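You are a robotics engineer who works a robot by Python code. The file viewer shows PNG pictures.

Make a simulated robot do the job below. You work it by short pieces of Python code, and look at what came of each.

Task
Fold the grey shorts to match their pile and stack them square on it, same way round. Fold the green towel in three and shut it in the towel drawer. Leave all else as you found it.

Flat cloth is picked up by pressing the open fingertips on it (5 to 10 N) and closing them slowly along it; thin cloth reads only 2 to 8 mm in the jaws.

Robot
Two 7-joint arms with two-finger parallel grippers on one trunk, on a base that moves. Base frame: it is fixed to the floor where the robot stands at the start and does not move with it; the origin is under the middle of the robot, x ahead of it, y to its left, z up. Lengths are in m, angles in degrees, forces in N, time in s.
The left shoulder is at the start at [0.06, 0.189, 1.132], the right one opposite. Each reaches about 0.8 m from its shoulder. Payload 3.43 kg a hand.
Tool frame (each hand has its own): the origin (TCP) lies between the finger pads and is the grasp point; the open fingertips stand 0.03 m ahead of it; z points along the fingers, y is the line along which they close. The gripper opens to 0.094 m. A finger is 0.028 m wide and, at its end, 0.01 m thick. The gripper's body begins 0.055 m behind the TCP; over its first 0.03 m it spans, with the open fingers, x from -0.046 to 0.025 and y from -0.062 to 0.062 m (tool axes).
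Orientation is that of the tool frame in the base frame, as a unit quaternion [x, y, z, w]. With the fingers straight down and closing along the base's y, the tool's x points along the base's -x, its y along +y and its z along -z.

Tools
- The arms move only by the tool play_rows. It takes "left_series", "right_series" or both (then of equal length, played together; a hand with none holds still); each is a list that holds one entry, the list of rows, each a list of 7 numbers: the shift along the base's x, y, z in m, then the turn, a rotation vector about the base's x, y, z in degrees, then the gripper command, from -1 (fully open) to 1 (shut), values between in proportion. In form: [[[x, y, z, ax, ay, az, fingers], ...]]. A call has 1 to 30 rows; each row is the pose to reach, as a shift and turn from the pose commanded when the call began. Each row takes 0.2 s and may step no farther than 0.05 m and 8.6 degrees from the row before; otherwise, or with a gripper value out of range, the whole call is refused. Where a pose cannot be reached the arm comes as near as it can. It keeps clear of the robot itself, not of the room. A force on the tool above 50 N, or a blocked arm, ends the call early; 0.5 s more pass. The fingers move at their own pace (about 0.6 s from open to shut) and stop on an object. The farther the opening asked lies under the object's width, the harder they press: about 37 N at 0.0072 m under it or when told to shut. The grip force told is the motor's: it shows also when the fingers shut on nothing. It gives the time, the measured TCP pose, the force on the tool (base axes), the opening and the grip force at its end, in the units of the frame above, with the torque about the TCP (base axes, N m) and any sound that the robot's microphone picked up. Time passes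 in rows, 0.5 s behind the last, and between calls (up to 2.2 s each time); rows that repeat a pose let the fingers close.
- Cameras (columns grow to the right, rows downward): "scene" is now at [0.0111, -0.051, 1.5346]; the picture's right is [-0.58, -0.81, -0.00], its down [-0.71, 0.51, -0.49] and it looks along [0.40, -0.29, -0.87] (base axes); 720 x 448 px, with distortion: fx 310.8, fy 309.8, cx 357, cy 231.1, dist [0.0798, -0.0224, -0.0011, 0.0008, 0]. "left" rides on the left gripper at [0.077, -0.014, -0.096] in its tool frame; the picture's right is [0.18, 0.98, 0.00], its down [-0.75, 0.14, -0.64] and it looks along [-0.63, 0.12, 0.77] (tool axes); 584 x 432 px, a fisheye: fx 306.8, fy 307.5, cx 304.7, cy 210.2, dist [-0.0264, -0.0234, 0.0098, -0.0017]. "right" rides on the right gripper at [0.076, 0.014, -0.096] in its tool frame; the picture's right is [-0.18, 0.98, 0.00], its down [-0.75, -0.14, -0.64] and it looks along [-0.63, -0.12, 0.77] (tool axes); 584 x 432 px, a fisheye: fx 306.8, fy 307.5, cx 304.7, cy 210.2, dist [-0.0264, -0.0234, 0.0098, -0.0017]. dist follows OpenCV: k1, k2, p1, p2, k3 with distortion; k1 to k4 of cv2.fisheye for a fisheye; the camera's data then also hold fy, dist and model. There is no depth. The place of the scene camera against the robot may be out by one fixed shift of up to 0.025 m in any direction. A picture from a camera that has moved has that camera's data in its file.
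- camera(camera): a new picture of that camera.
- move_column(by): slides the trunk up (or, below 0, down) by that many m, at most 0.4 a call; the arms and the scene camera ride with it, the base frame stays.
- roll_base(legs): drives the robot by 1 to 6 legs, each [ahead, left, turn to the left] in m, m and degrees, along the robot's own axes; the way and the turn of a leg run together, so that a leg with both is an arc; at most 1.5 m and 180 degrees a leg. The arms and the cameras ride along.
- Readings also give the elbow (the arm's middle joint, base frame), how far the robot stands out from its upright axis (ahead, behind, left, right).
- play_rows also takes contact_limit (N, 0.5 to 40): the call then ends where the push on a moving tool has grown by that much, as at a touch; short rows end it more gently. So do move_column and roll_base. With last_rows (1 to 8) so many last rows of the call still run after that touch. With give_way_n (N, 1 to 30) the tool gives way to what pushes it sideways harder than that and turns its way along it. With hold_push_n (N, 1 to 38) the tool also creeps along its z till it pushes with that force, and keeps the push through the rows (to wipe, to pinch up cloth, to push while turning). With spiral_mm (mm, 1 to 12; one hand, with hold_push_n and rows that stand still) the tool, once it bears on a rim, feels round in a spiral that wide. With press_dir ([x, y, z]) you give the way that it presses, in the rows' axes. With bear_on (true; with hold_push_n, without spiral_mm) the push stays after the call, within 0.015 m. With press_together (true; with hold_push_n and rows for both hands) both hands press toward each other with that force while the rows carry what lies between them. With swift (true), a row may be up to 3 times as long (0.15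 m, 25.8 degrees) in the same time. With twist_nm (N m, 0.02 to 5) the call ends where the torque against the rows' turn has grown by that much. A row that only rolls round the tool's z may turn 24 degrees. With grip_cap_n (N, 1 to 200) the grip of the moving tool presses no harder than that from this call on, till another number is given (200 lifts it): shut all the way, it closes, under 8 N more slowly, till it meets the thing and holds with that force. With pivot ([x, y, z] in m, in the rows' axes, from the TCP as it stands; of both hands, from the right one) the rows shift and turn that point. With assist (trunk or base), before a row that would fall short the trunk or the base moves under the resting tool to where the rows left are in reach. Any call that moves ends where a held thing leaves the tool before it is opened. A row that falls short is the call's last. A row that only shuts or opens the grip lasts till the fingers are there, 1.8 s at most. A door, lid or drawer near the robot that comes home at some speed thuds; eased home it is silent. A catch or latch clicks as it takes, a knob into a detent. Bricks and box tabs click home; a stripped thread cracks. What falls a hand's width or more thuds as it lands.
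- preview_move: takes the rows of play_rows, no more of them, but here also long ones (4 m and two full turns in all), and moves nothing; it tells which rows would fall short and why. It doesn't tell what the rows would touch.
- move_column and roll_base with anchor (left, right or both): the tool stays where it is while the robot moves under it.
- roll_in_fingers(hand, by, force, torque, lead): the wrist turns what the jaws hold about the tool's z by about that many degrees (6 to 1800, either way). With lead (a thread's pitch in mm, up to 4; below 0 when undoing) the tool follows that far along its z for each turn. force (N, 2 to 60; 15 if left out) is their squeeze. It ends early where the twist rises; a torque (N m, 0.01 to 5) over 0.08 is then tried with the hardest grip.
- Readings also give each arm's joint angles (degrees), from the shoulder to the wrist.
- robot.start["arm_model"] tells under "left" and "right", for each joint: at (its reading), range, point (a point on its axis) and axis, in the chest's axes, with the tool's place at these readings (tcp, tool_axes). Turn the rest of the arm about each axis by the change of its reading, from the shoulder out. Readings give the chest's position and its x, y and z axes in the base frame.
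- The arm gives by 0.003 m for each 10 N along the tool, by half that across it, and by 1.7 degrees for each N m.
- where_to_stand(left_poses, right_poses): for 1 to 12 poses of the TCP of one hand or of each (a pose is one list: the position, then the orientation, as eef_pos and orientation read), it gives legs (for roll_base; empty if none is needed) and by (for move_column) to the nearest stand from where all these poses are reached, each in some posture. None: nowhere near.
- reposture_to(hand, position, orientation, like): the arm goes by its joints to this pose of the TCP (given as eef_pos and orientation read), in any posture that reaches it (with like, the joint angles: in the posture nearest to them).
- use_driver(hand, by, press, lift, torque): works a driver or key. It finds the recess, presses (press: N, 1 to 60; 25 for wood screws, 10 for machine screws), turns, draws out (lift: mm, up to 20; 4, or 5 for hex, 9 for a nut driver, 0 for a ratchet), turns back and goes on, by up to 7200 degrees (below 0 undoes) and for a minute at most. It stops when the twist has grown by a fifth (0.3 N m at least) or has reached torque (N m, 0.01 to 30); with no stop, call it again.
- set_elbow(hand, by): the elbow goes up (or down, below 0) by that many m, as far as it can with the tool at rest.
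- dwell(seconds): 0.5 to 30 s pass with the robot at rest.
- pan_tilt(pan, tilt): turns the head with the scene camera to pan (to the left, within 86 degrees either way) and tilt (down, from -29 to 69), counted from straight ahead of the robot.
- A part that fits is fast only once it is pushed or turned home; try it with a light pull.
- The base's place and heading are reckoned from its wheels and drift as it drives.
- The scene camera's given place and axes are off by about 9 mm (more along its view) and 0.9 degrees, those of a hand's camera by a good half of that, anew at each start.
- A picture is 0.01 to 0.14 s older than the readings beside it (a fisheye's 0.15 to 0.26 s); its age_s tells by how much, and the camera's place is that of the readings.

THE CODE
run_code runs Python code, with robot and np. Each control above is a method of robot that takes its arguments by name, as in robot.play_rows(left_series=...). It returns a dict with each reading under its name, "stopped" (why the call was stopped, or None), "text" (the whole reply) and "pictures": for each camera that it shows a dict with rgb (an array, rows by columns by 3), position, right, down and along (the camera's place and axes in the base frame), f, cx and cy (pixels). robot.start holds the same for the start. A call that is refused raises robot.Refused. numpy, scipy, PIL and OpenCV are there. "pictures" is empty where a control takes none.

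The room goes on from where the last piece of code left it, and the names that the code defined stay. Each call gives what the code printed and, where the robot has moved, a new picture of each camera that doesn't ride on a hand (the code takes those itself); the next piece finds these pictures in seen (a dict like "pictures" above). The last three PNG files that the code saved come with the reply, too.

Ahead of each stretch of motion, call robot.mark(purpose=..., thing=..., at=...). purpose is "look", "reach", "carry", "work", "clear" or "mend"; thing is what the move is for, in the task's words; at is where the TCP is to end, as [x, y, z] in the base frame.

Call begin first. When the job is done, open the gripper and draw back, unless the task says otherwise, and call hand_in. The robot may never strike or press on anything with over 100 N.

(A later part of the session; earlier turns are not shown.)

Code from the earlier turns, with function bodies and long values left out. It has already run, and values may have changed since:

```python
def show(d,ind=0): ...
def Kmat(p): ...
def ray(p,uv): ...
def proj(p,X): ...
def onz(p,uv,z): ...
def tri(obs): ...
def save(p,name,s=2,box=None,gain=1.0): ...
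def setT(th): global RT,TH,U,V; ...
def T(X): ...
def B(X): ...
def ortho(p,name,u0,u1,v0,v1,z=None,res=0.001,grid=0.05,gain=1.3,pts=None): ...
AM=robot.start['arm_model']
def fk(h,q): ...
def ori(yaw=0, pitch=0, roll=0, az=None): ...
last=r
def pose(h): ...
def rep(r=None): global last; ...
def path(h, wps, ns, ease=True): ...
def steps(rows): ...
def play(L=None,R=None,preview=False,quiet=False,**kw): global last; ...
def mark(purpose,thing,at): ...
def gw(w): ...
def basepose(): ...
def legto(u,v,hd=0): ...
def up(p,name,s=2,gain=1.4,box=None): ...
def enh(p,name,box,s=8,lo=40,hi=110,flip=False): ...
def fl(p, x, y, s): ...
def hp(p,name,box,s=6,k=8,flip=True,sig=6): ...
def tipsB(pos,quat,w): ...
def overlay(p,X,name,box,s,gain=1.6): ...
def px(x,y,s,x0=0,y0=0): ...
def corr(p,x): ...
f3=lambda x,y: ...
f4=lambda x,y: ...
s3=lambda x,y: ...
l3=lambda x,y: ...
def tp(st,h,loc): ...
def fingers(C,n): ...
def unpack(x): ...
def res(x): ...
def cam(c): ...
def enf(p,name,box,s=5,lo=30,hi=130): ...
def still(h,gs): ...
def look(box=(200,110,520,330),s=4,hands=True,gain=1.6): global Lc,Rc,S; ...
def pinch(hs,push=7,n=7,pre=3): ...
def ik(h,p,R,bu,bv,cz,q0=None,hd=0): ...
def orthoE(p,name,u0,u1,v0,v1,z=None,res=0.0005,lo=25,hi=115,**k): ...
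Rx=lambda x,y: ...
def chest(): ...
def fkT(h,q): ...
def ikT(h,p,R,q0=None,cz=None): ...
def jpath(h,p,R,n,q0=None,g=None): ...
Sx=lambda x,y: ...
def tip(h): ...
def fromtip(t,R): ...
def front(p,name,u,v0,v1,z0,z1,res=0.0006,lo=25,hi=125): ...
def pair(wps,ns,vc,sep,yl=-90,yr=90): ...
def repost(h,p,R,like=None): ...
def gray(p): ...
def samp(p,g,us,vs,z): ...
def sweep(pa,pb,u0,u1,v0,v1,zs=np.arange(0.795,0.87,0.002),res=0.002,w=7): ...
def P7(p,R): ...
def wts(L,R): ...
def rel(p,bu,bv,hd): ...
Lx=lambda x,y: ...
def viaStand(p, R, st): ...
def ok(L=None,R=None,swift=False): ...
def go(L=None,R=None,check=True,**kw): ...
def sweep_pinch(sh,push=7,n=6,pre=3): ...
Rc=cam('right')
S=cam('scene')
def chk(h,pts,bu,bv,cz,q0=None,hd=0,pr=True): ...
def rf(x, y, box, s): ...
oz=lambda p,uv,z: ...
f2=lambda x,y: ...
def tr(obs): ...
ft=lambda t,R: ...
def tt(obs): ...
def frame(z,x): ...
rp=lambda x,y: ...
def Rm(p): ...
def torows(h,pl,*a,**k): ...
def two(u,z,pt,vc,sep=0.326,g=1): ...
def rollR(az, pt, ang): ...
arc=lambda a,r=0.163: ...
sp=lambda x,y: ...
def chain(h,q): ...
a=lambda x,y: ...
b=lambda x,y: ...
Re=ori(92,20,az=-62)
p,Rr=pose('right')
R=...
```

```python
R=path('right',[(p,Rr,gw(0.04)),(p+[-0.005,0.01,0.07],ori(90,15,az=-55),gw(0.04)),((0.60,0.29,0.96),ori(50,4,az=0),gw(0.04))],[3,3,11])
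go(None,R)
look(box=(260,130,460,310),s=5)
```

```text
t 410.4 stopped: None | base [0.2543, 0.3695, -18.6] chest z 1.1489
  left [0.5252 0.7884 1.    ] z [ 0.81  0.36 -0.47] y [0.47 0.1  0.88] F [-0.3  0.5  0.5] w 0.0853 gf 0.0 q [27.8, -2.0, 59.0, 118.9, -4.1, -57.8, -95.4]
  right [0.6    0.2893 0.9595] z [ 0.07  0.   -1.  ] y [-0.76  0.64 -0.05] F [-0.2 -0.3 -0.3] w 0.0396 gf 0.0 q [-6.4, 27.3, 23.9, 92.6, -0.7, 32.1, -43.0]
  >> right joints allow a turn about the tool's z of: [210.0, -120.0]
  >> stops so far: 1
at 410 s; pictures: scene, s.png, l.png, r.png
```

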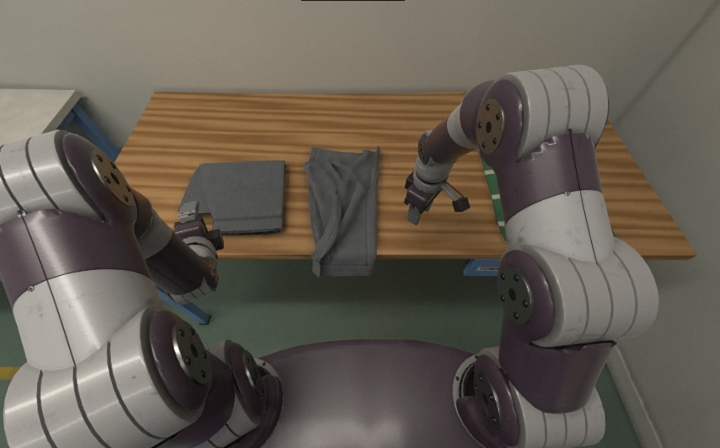

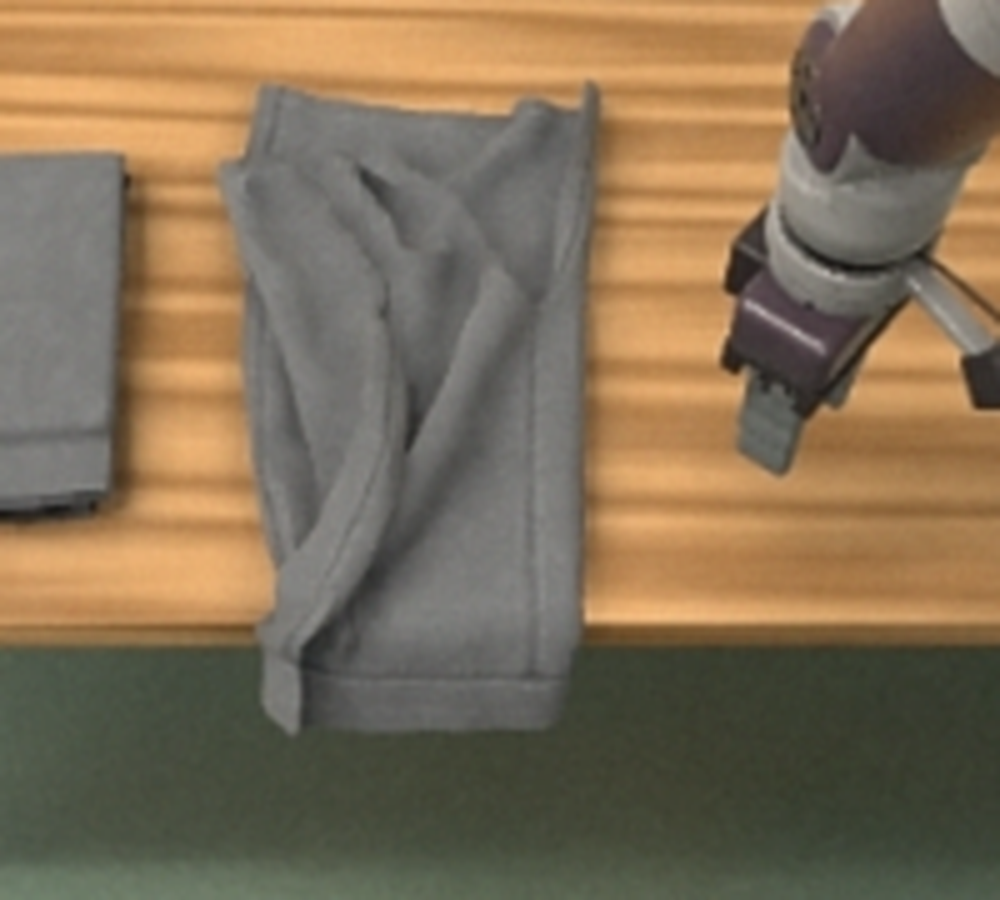

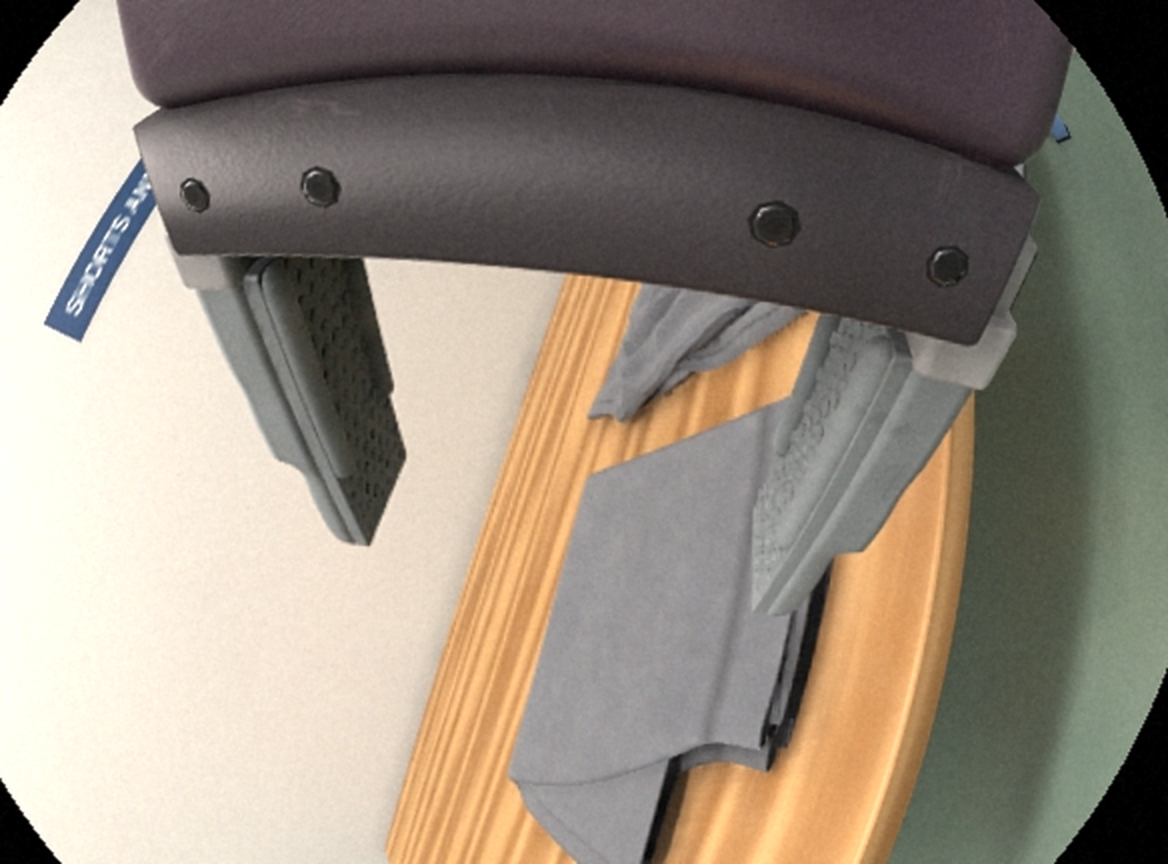

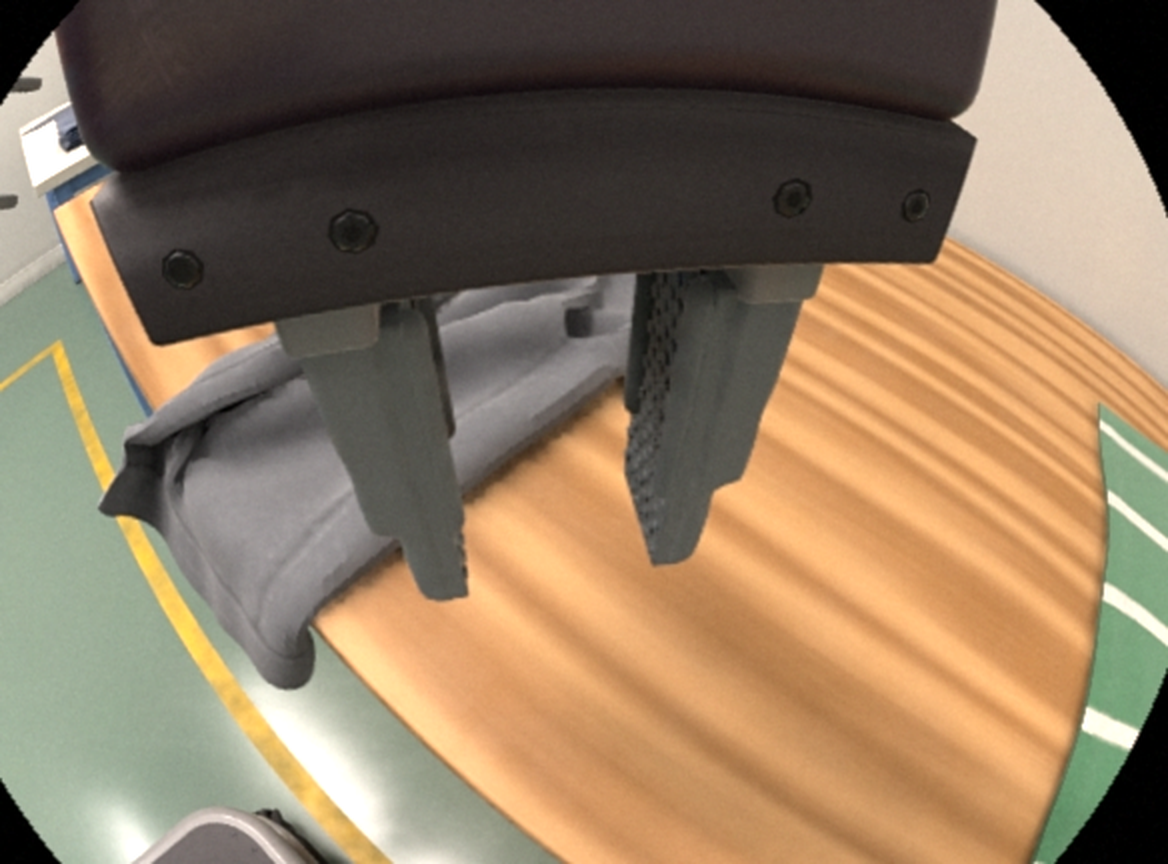

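```python
orthoE(S,'o.png',0.45,1.03,0.28,0.72,z=0.812,res=0.0005,lo=45,hi=125)
```

```text
at 410 s; pictures: o.png
```

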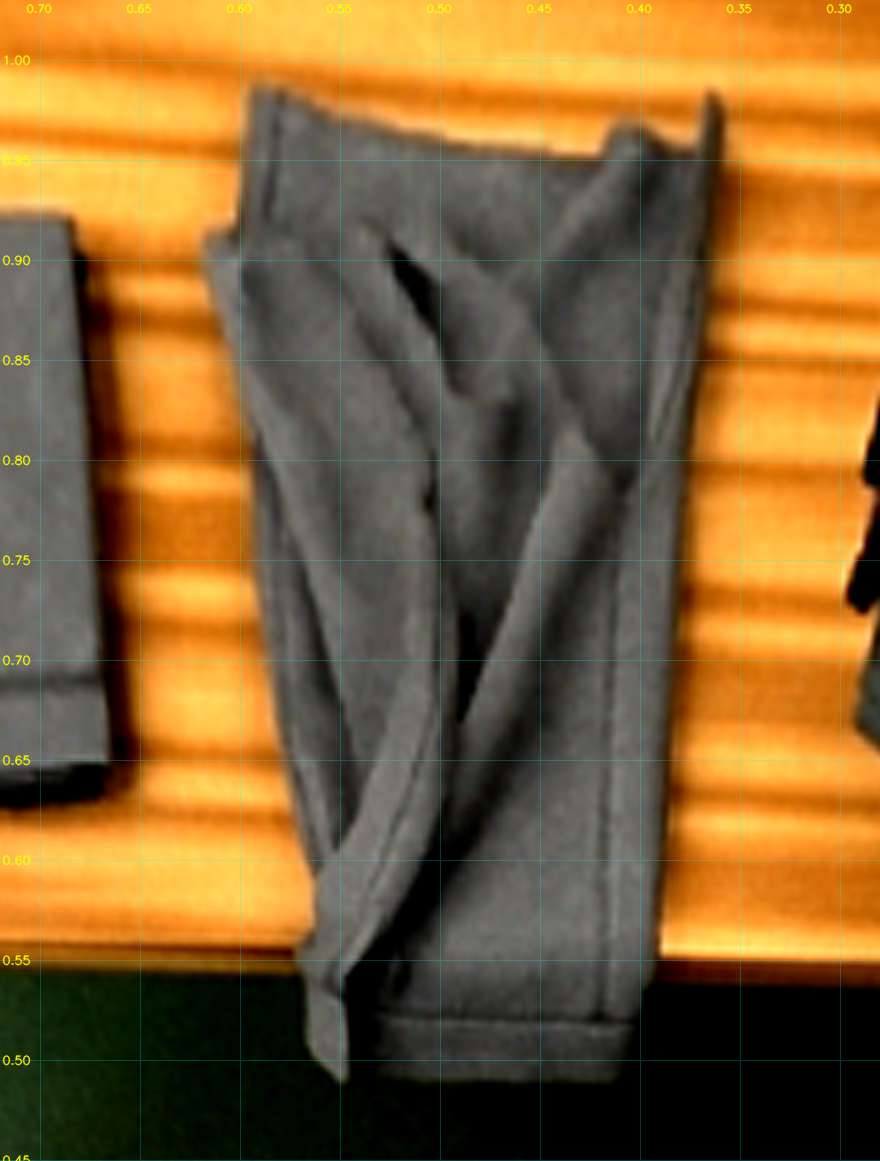

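```python
Rp=ori(0,0)
mark('mend','grey shorts',(0.582,0.419,0.852))
R=path('right',[((0.585,0.40,0.90),ori(10,0),gw(0.039)),((0.582,0.419,0.856),Rp,gw(0.039))],[5,3])
go(None,R)
look(box=(280,170,460,310),s=5)
```

```text
t 412.5 stopped: None | base [0.2543, 0.3695, -18.6] chest z 1.1489
  left [0.5248 0.789  0.9999] z [ 0.81  0.36 -0.47] y [0.47 0.1  0.88] F [-0.5  0.6  0.2] w 0.0853 gf 0.1 q [27.9, -2.0, 59.1, 119.0, -4.1, -57.8, -95.4]
  right [0.5819 0.4194 0.8555] z [-0. -0. -1.] y [-0.  1. -0.] F [-0.5 -0.5 -0.1] w 0.0396 gf 0.0 q [-23.6, 45.3, 25.5, 80.0, 0.0, 29.3, 23.3]
  >> right joints allow a turn about the tool's z of: [150.0, -190.0]
  >> stops so far: 1
at 412 s; pictures: scene, s.png, l.png, r.png
```

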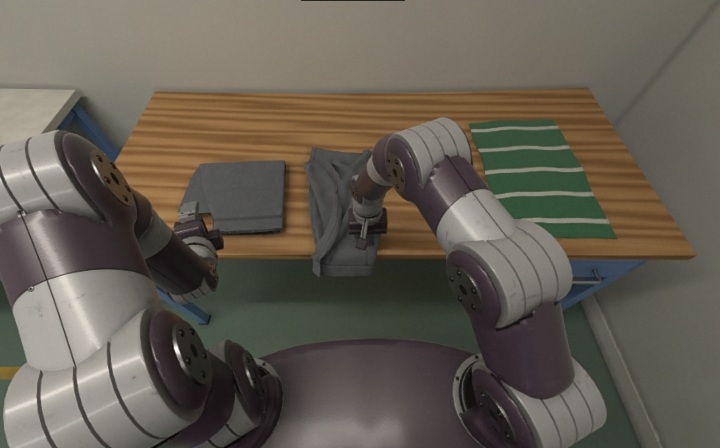

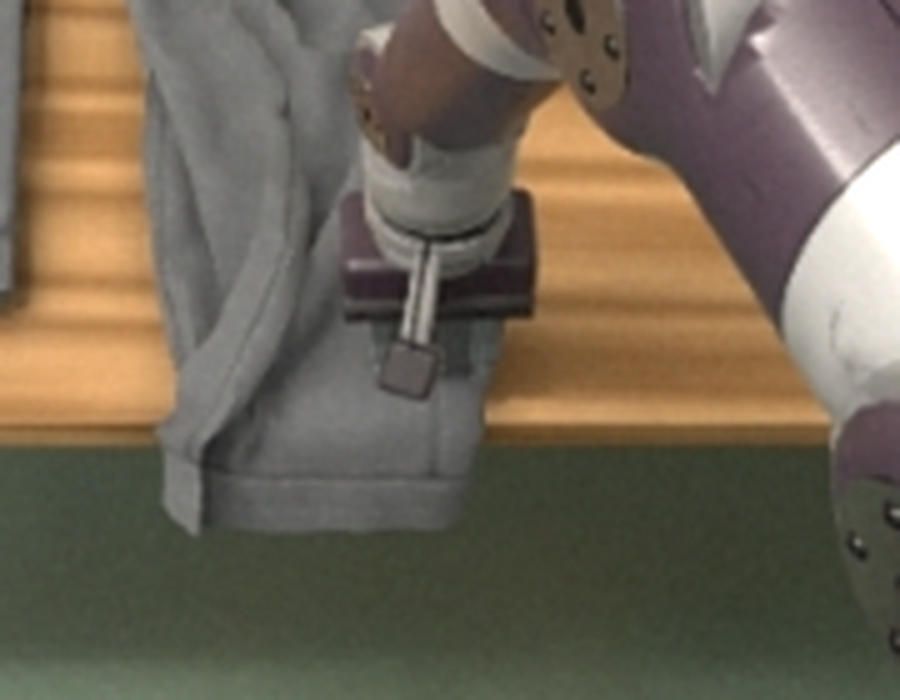

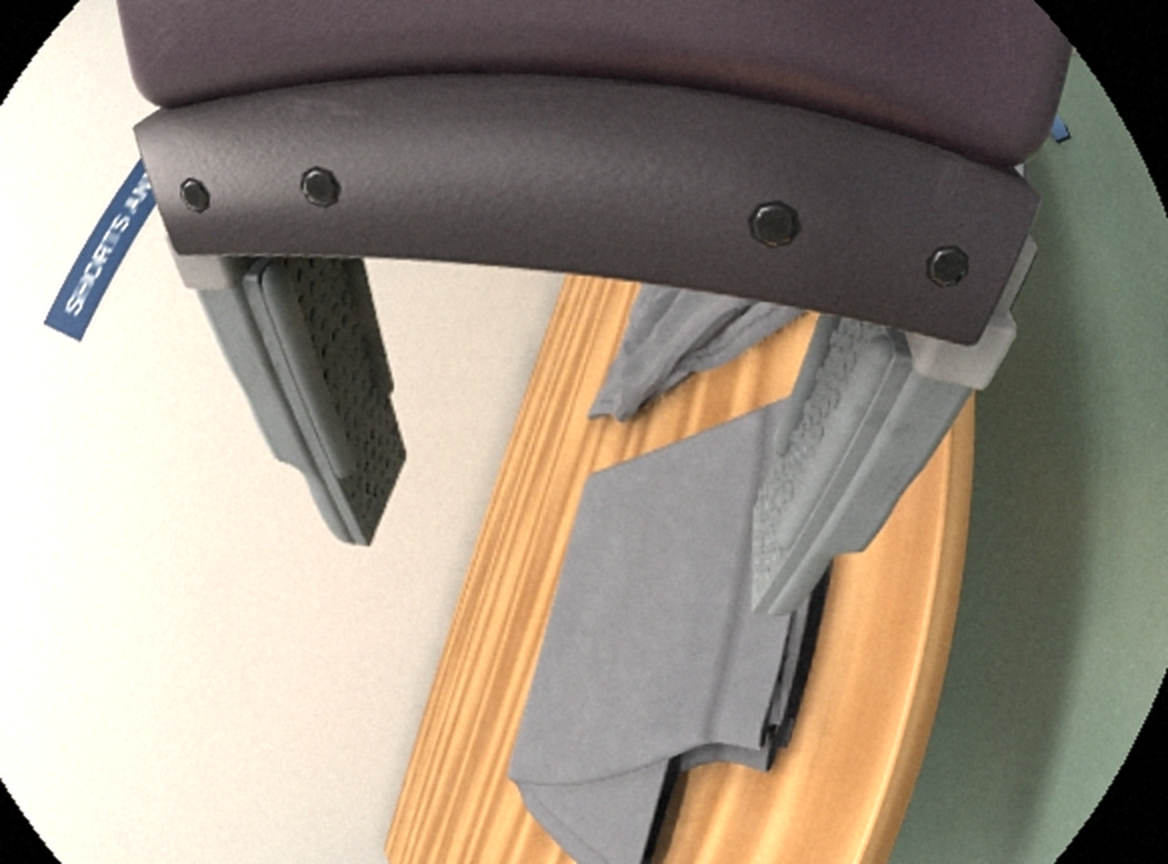

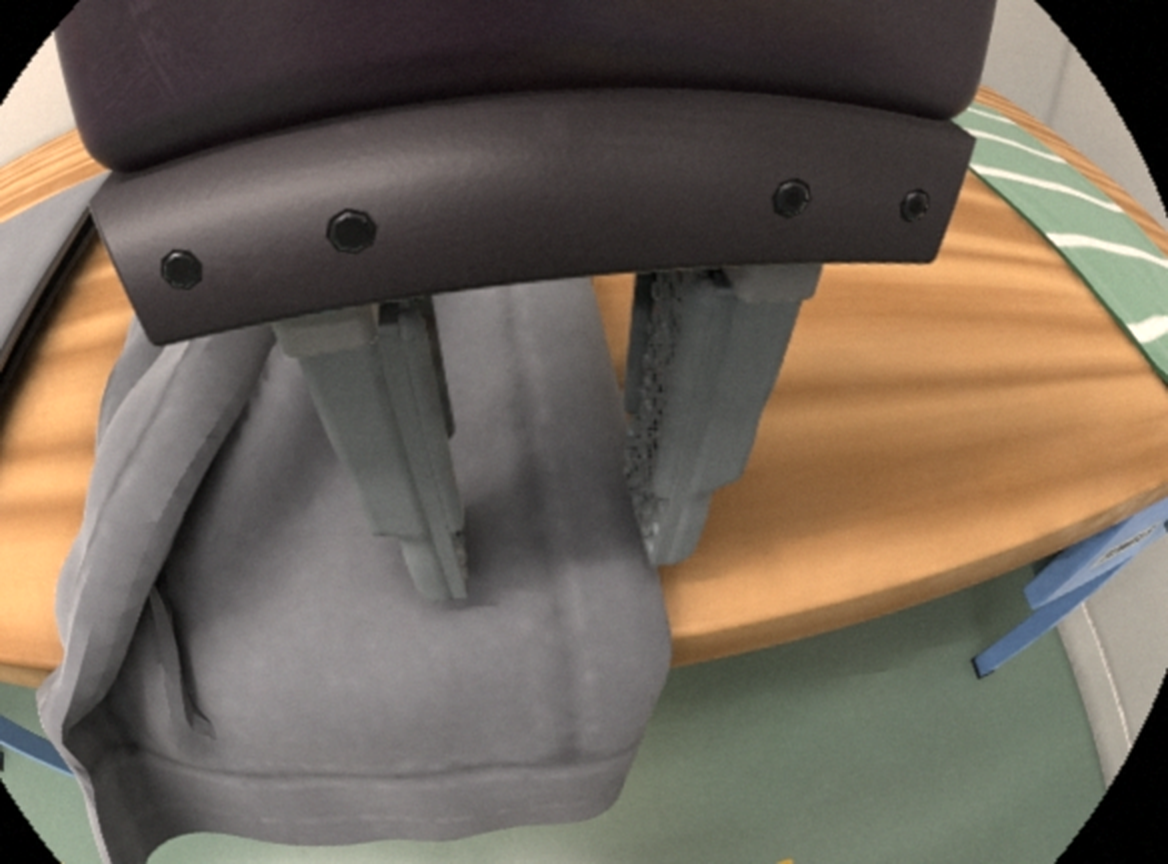

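```python
orthoE(Rc,'o.png',0.52,0.70,0.35,0.50,z=0.812,res=0.0002,lo=60,hi=150,grid=0.01,pts=[(0.582,0.419),(0.582,0.399),(0.582,0.439)])
```

```text
at 412 s; pictures: o.png
```

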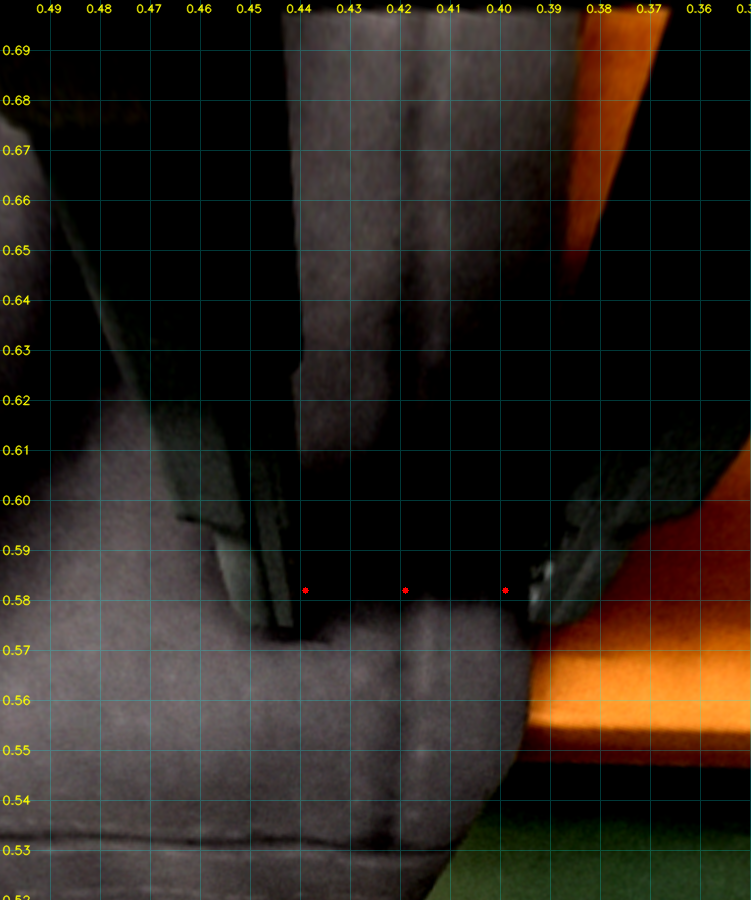

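```python
mark('mend','grey shorts',(0.582,0.423,0.838))
go(None,path('right',[((0.582,0.423,0.843),Rp,gw(0.034))],[2]),quiet=True)
pinch(['right'],7,6,2)
mark('mend','grey shorts',(0.585,0.40,0.92))
go(None,path('right',[((0.584,0.415,0.875),Rp,1),((0.585,0.40,0.92),Rp,1)],[2,2]))
look(box=(260,130,460,310),s=5)
```

```text
t 415.8 stopped: None | base [0.2543, 0.3695, -18.6] chest z 1.1489
  left [0.5242 0.7889 1.0002] z [ 0.81  0.36 -0.47] y [0.47 0.1  0.88] F [-0.3  0.9  0.3] w 0.0853 gf 0.0 q [27.8, -2.0, 59.1, 118.9, -4.1, -57.8, -95.4]
  right [0.5829 0.4228 0.836 ] z [-0.  0. -1.] y [0. 1. 0.] F [-0.4 -0.8  6.5] w 0.002 gf 37.5 q [-23.9, 48.5, 25.8, 77.7, 0.3, 27.9, 23.6]
  >> right joints allow a turn about the tool's z of: [140.0, -190.0]
  >> stops so far: 1
t 417.1 stopped: None | base [0.2543, 0.3695, -18.6] chest z 1.149
  left [0.5247 0.7889 1.    ] z [ 0.81  0.36 -0.47] y [0.47 0.1  0.88] F [-0.6  0.6  0.7] w 0.0853 gf 0.1 q [27.9, -2.0, 59.0, 118.9, -4.1, -57.8, -95.4]
  right [0.5846 0.3998 0.9175] z [-0.  0. -1.] y [0. 1. 0.] F [ 0.  -0.1 -1. ] w 0.002 gf 36.9 q [-21.0, 36.2, 24.1, 85.1, 0.4, 34.7, 20.7]
  >> right joints allow a turn about the tool's z of: [150.0, -190.0]
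  >> stops so far: 1
at 417 s; pictures: scene, s.png, l.png, r.png
```

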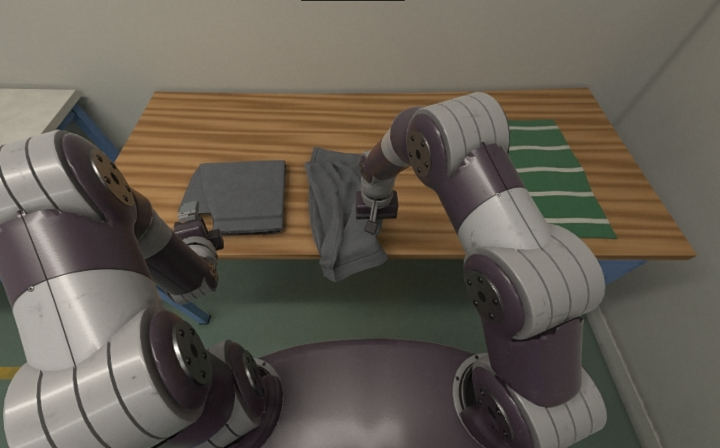

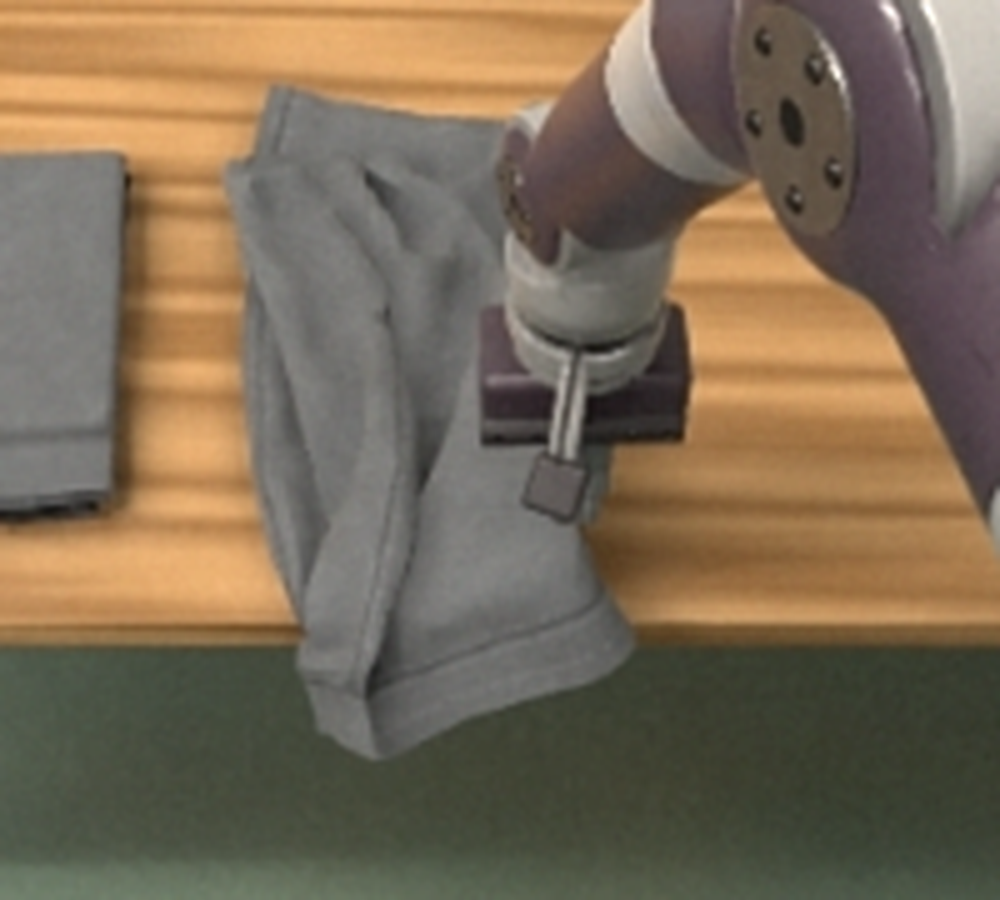

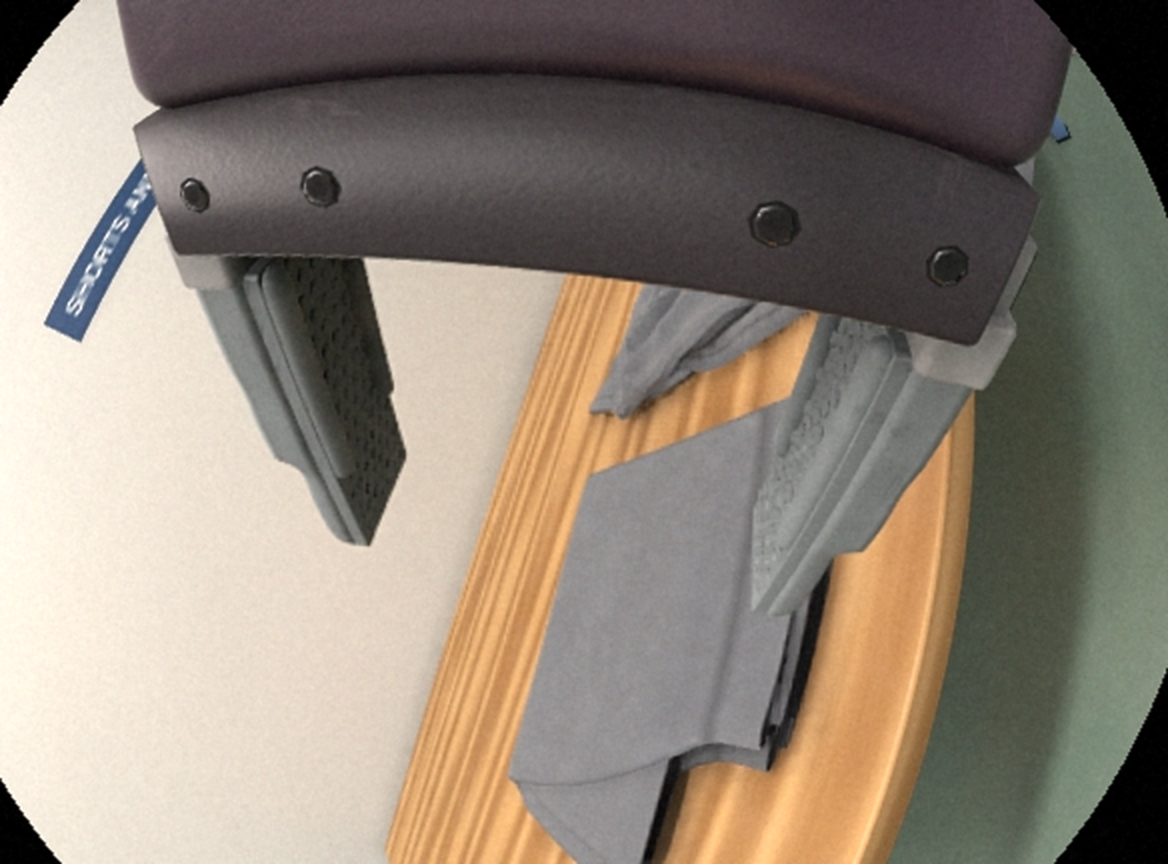

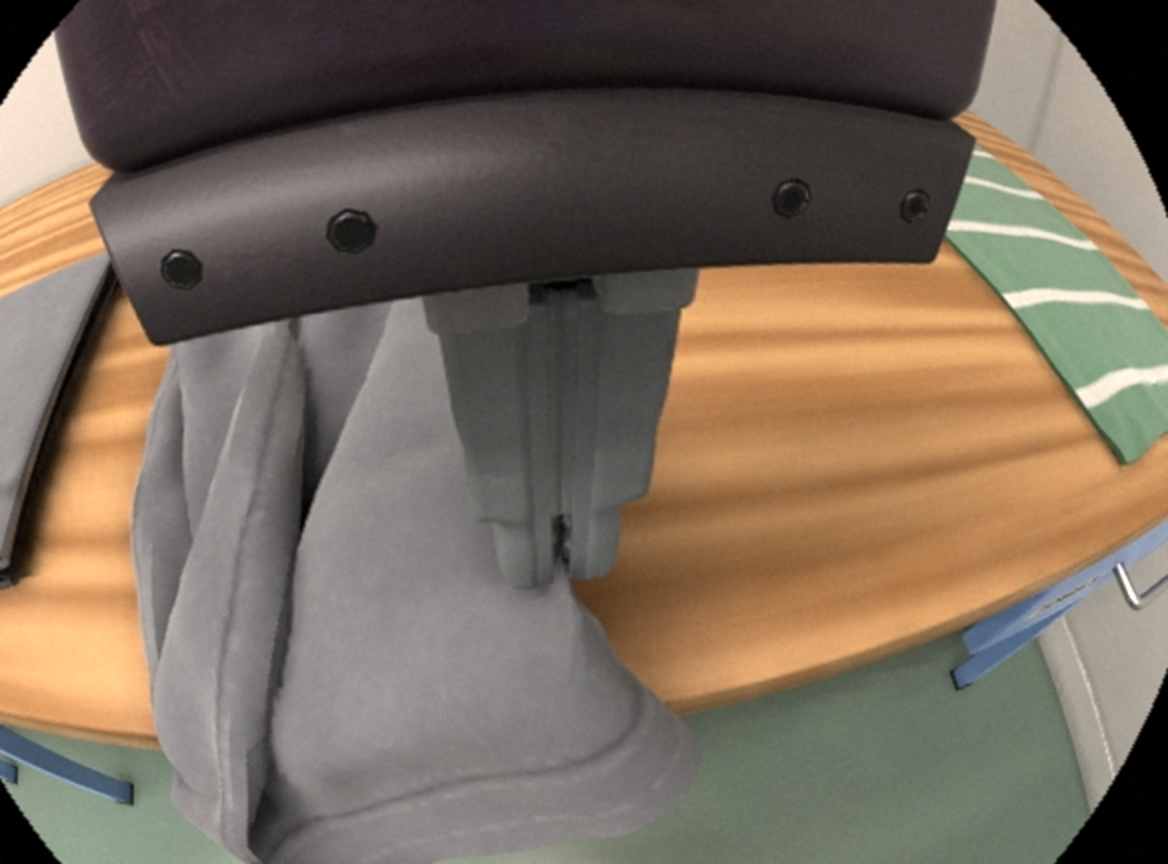

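```python
mark('mend','grey shorts',(0.607,0.36,0.852))
Re=ori(0,12,az=80)
go(None,path('right',[((0.602,0.372,0.895),ori(0,6,az=80),1),(ft((0.607,0.362,0.822),Re),Re,1)],[2,3]))
look(box=(260,130,460,310),s=5)
```

```text
t 418.8 stopped: None | base [0.2543, 0.3695, -18.6] chest z 1.1491
  left [0.5245 0.7887 1.0001] z [ 0.81  0.36 -0.47] y [0.47 0.1  0.88] F [-0.4  0.8  0.3] w 0.0853 gf 0.0 q [27.9, -2.0, 59.1, 119.0, -4.1, -57.8, -95.4]
  right [0.6051 0.3563 0.8513] z [ 0.04  0.19 -0.98] y [0.   0.98 0.19] F [-0.4 -0.1  0. ] w 0.002 gf 36.9 q [-9.8, 42.5, 30.6, 80.1, 26.1, 25.0, -13.7]
  >> right joints allow a turn about the tool's z of: [190.0, -160.0]
  >> stops so far: 1
at 419 s; pictures: scene, s.png, l.png, r.png
```

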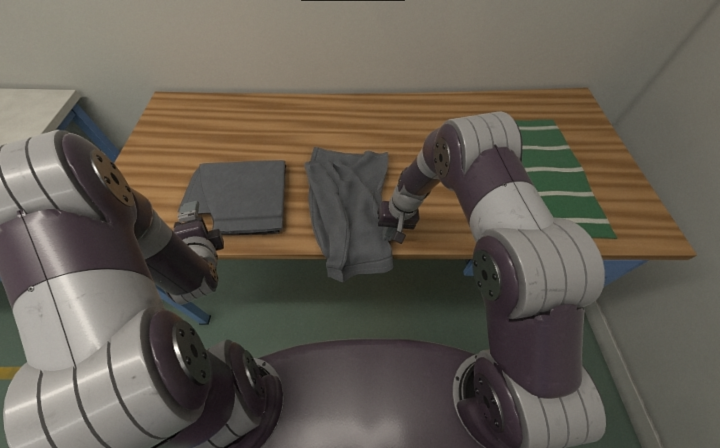

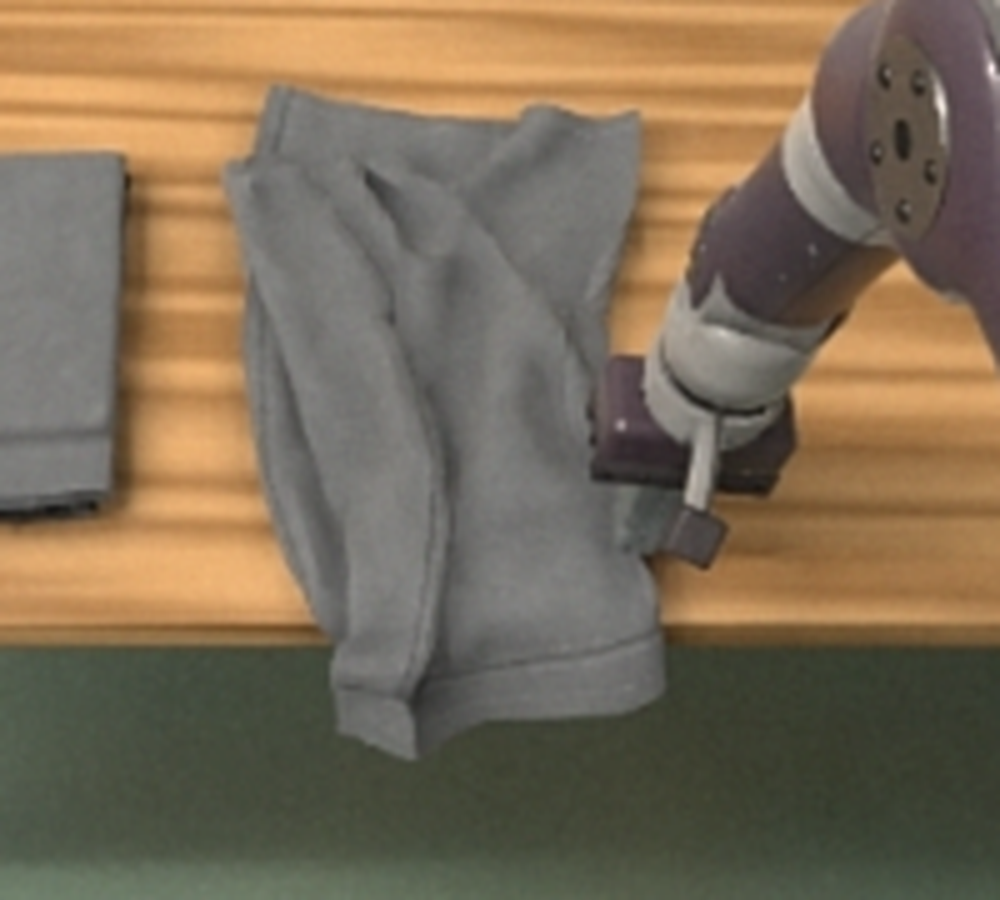

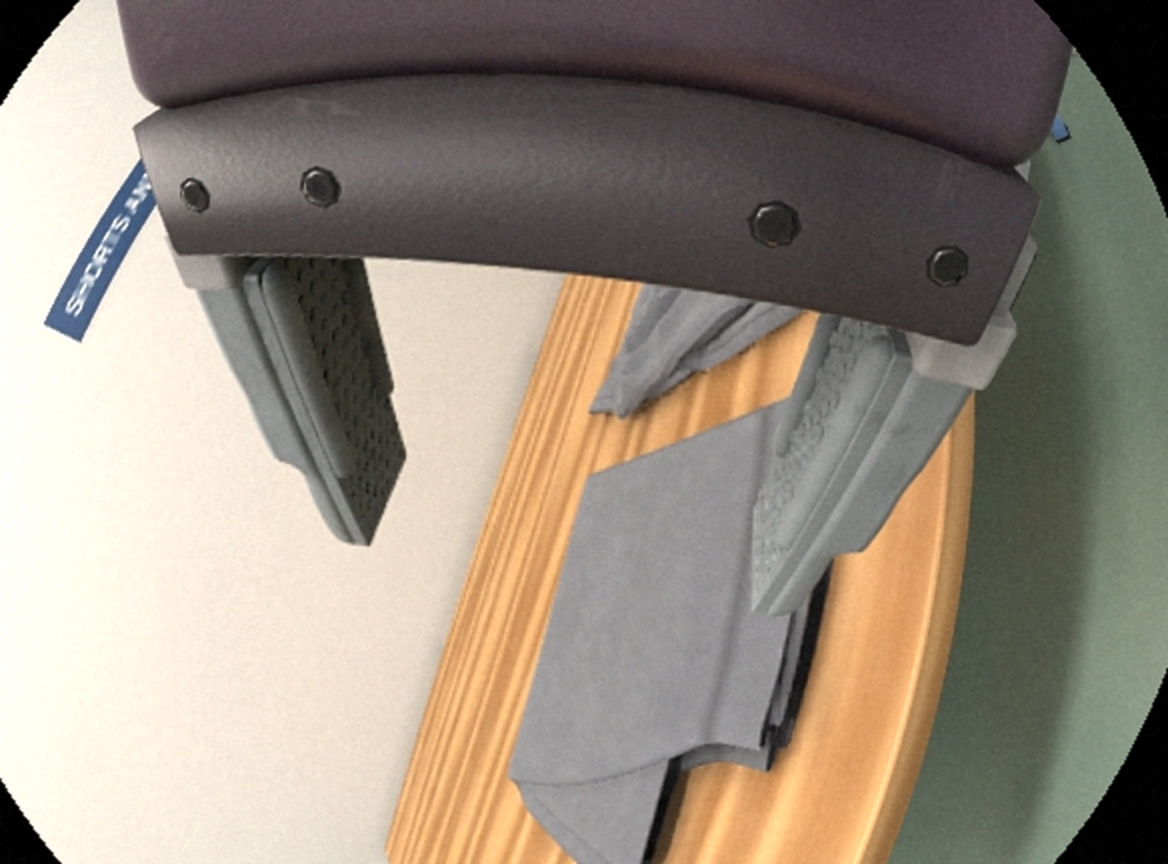

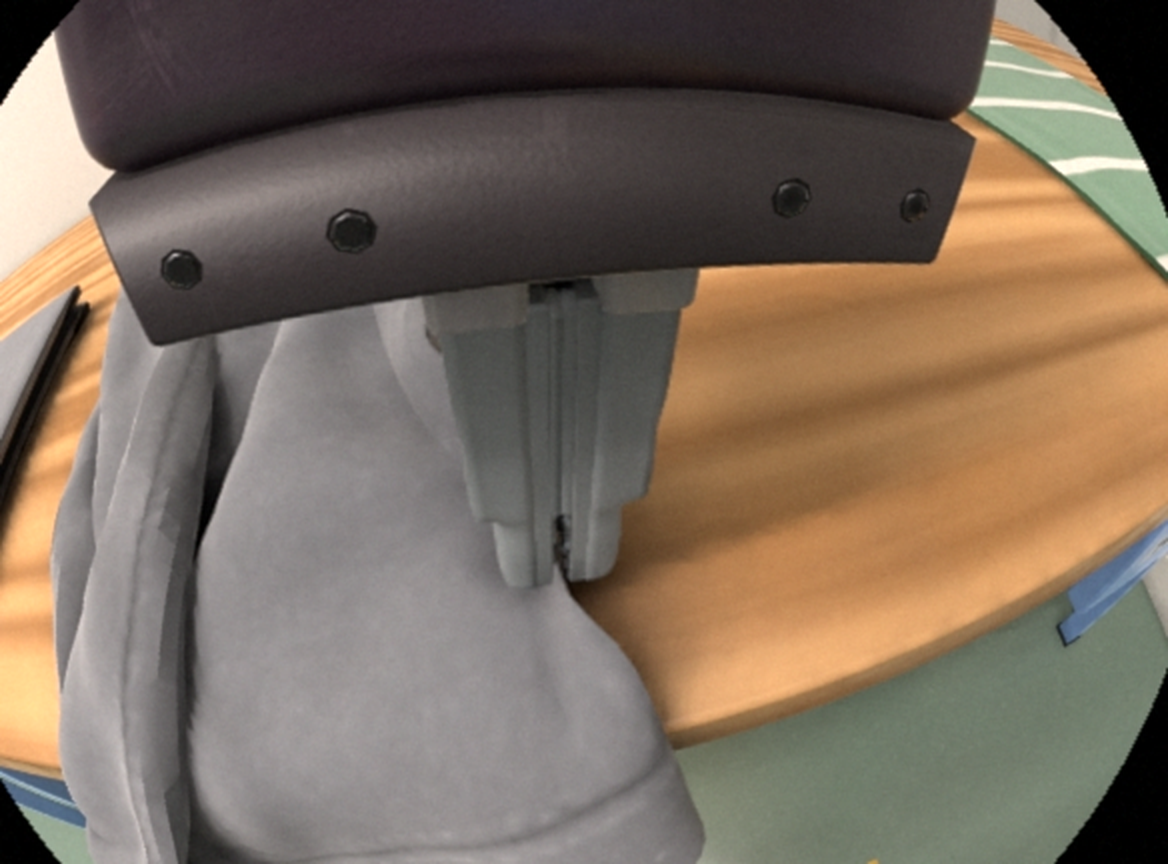

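```python
print([l for l in last['text'].split('\n') if 'trunk' in l])
print(AM['left']['range'],AM['right']['range'])
for bu,cz in ((0.03,1.15),(0.03,1.22),(0.03,1.28),(0.0,1.22)):
    print(bu,cz)
    for h,y,v,az,q0 in (('left',-90,0.47,-10,[26,89,-40,66,-26,-100,83]),('left',-90,0.47,-10,[28,60,40,90,0,-90,-90]),('right',90,0.365,10,[-26,89,40,66,26,-100,-83])):
        for u,z,pt in ((0.46,0.77,80),(0.535,0.77,87)):
            q,e=ik(h,np.array([u,v,z]),ori(y+az,pt,az=az),bu,0.43,cz,q0=q0)
            c=np.array(chain(h,q)); print('  ',h,q.round().astype(int).tolist(),round(e,1),'elbow',c[3].round(2),'wrist',c[5].round(2))
```

```text
['trunk travel left (down, up): [-0.721, 0.269]']
[[-129.0, 129.0], [-18.0, 155.0], [-26.0, 95.0], [2.0, 147.0], [-164.0, 164.0], [-115.0, 55.0], [-172.0, 172.0]] [[-129.0, 129.0], [-18.0, 155.0], [-26.0, 95.0], [2.0, 147.0], [-164.0, 164.0], [-115.0, 55.0], [-172.0, 172.0]]
0.03 1.15
   left [-34, 104, -8, 113, 24, -107, -78] 0.0 elbow [ 0.31  0.02 -0.09] wrist [ 0.23  0.08 -0.34]
   left [-25, 105, -7, 96, 15, -101, -86] 0.0 elbow [ 0.34  0.06 -0.1 ] wrist [ 0.3   0.08 -0.37]
   left [-34, 78, 44, 79, 24, -99, -82] 0.0 elbow [ 0.28  0.04 -0.08] wrist [ 0.23  0.08 -0.34]
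   left [-25, 85, 35, 68, 15, -96, -88] 0.0 elbow [ 0.31  0.07 -0.1 ] wrist [ 0.3   0.08 -0.37]
   right [-27, 78, 46, 80, 17, -102, -83] 0.0 elbow [ 0.3  -0.07 -0.08] wrist [ 0.23 -0.1  -0.34]
   right [-20, 84, 38, 68, 10, -97, -88] 0.0 elbow [ 0.32 -0.1  -0.1 ] wrist [ 0.3  -0.1  -0.37]
0.03 1.22
   left [-34, 117, -10, 96, 24, -101, -81] 0.0 elbow [ 0.29  0.03 -0.15] wrist [ 0.23  0.08 -0.41]
   left [-25, 123, -15, 81, 15, -95, -88] 0.0 elbow [ 0.31  0.07 -0.17] wrist [ 0.3   0.08 -0.44]
   left [-34, 95, 37, 65, 23, -96, -83] 0.0 elbow [ 0.27  0.05 -0.15] wrist [ 0.23  0.08 -0.41]
   left [-25, 104, 26, 54, 15, -91, -89] 0.0 elbow [ 0.29  0.08 -0.17] wrist [ 0.3   0.08 -0.44]
   right [-27, 94, 40, 64, 17, -98, -84] 0.0 elbow [ 0.28 -0.08 -0.15] wrist [ 0.23 -0.1  -0.41]
   right [-20, 103, 30, 52, 10, -92, -89] 0.0 elbow [ 0.29 -0.1  -0.17] wrist [ 0.3  -0.1  -0.44]
0.03 1.28
   left [-34, 129, -12, 78, 23, -94, -84] 0.0 elbow [ 0.26  0.05 -0.2 ] wrist [ 0.23  0.08 -0.47]
   left [-25, 138, -16, 56, 15, -84, -91] 0.0 elbow [ 0.26  0.1  -0.23] wrist [ 0.3   0.08 -0.5 ]
   left [-34, 112, 27, 52, 23, -90, -86] 0.0 elbow [ 0.25  0.07 -0.2 ] wrist [ 0.23  0.08 -0.47]
   left [-25, 126, 11, 38, 15, -82, -91] 0.0 elbow [ 0.25  0.1  -0.23] wrist [ 0.3   0.08 -0.5 ]
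   right [-27, 111, 31, 50, 17, -92, -86] 0.0 elbow [ 0.25 -0.09 -0.2 ] wrist [ 0.23 -0.1  -0.47]
   right [-20, 124, 17, 36, 10, -83, -91] 0.0 elbow [ 0.25 -0.12 -0.23] wrist [ 0.3 -0.1 -0.5]
0.0 1.22
   left [-30, 115, -9, 92, 19, -97, -84] 0.0 elbow [ 0.31  0.05 -0.15] wrist [ 0.26  0.08 -0.41]
   left [-23, 123, -15, 75, 13, -89, -90] 0.0 elbow [ 0.31  0.08 -0.17] wrist [ 0.33  0.08 -0.44]
   left [-30, 96, 34, 63, 19, -92, -86] 0.0 elbow [ 0.28  0.06 -0.14] wrist [ 0.26  0.08 -0.41]
   left [-23, 106, 22, 50, 13, -86, -90] 0.0 elbow [ 0.29  0.09 -0.17] wrist [ 0.33  0.08 -0.44]
   right [-23, 95, 37, 62, 13, -94, -87] 0.0 elbow [ 0.29 -0.09 -0.14] wrist [ 0.26 -0.1  -0.41]
   right [-18, 105, 26, 49, 8, -87, -90] 0.0 elbow [ 0.3  -0.11 -0.17] wrist [ 0.33 -0.1  -0.44]
at 419 s; pictures: none, as the robot has not moved
```

```python
mark('clear','grey shorts',(0.60,0.31,0.93))
p,Rr=pose('right')
R=path('right',[(p,Rr,gw(0.035)),(p+[0,-0.012,0.045],ori(8,12,az=60),gw(0.05)),((0.60,0.31,0.93),ori(30,15,az=20),gw(0.07))],[2,2,4])
go(None,R,quiet=True)
mark('reach','grey shorts',(0.48,0.31,1.0))
robot.roll_base(legs=[legto(0.0,0.42,0)])
rep(robot.move_column(by=0.07))
print(basepose())
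look(box=(270,100,450,260),s=6)
```

```text
t 424.0 stopped: None | base [0.1255, 0.4012, -18.7] chest z 1.2185
  left [0.3956 0.7777 1.0695] z [ 0.8   0.36 -0.47] y [0.47 0.1  0.88] F [-0.6  0.5  0.4] w 0.0853 gf 0.1 q [27.7, -1.8, 58.8, 119.1, -4.0, -58.0, -95.5]
  right [0.4726 0.2999 1.    ] z [ 0.24  0.1  -0.97] y [-0.5   0.87 -0.04] F [ 0.  -0.6 -0.1] w 0.07 gf 0.1 q [-7.1, 22.5, 35.4, 93.6, 15.4, 14.6, -37.6]
  >> stops so far: 1
(array([-0.009 ,  0.4203]), np.float64(-0.09999999999999787))
at 424 s; pictures: scene, s.png, l.png, r.png
```

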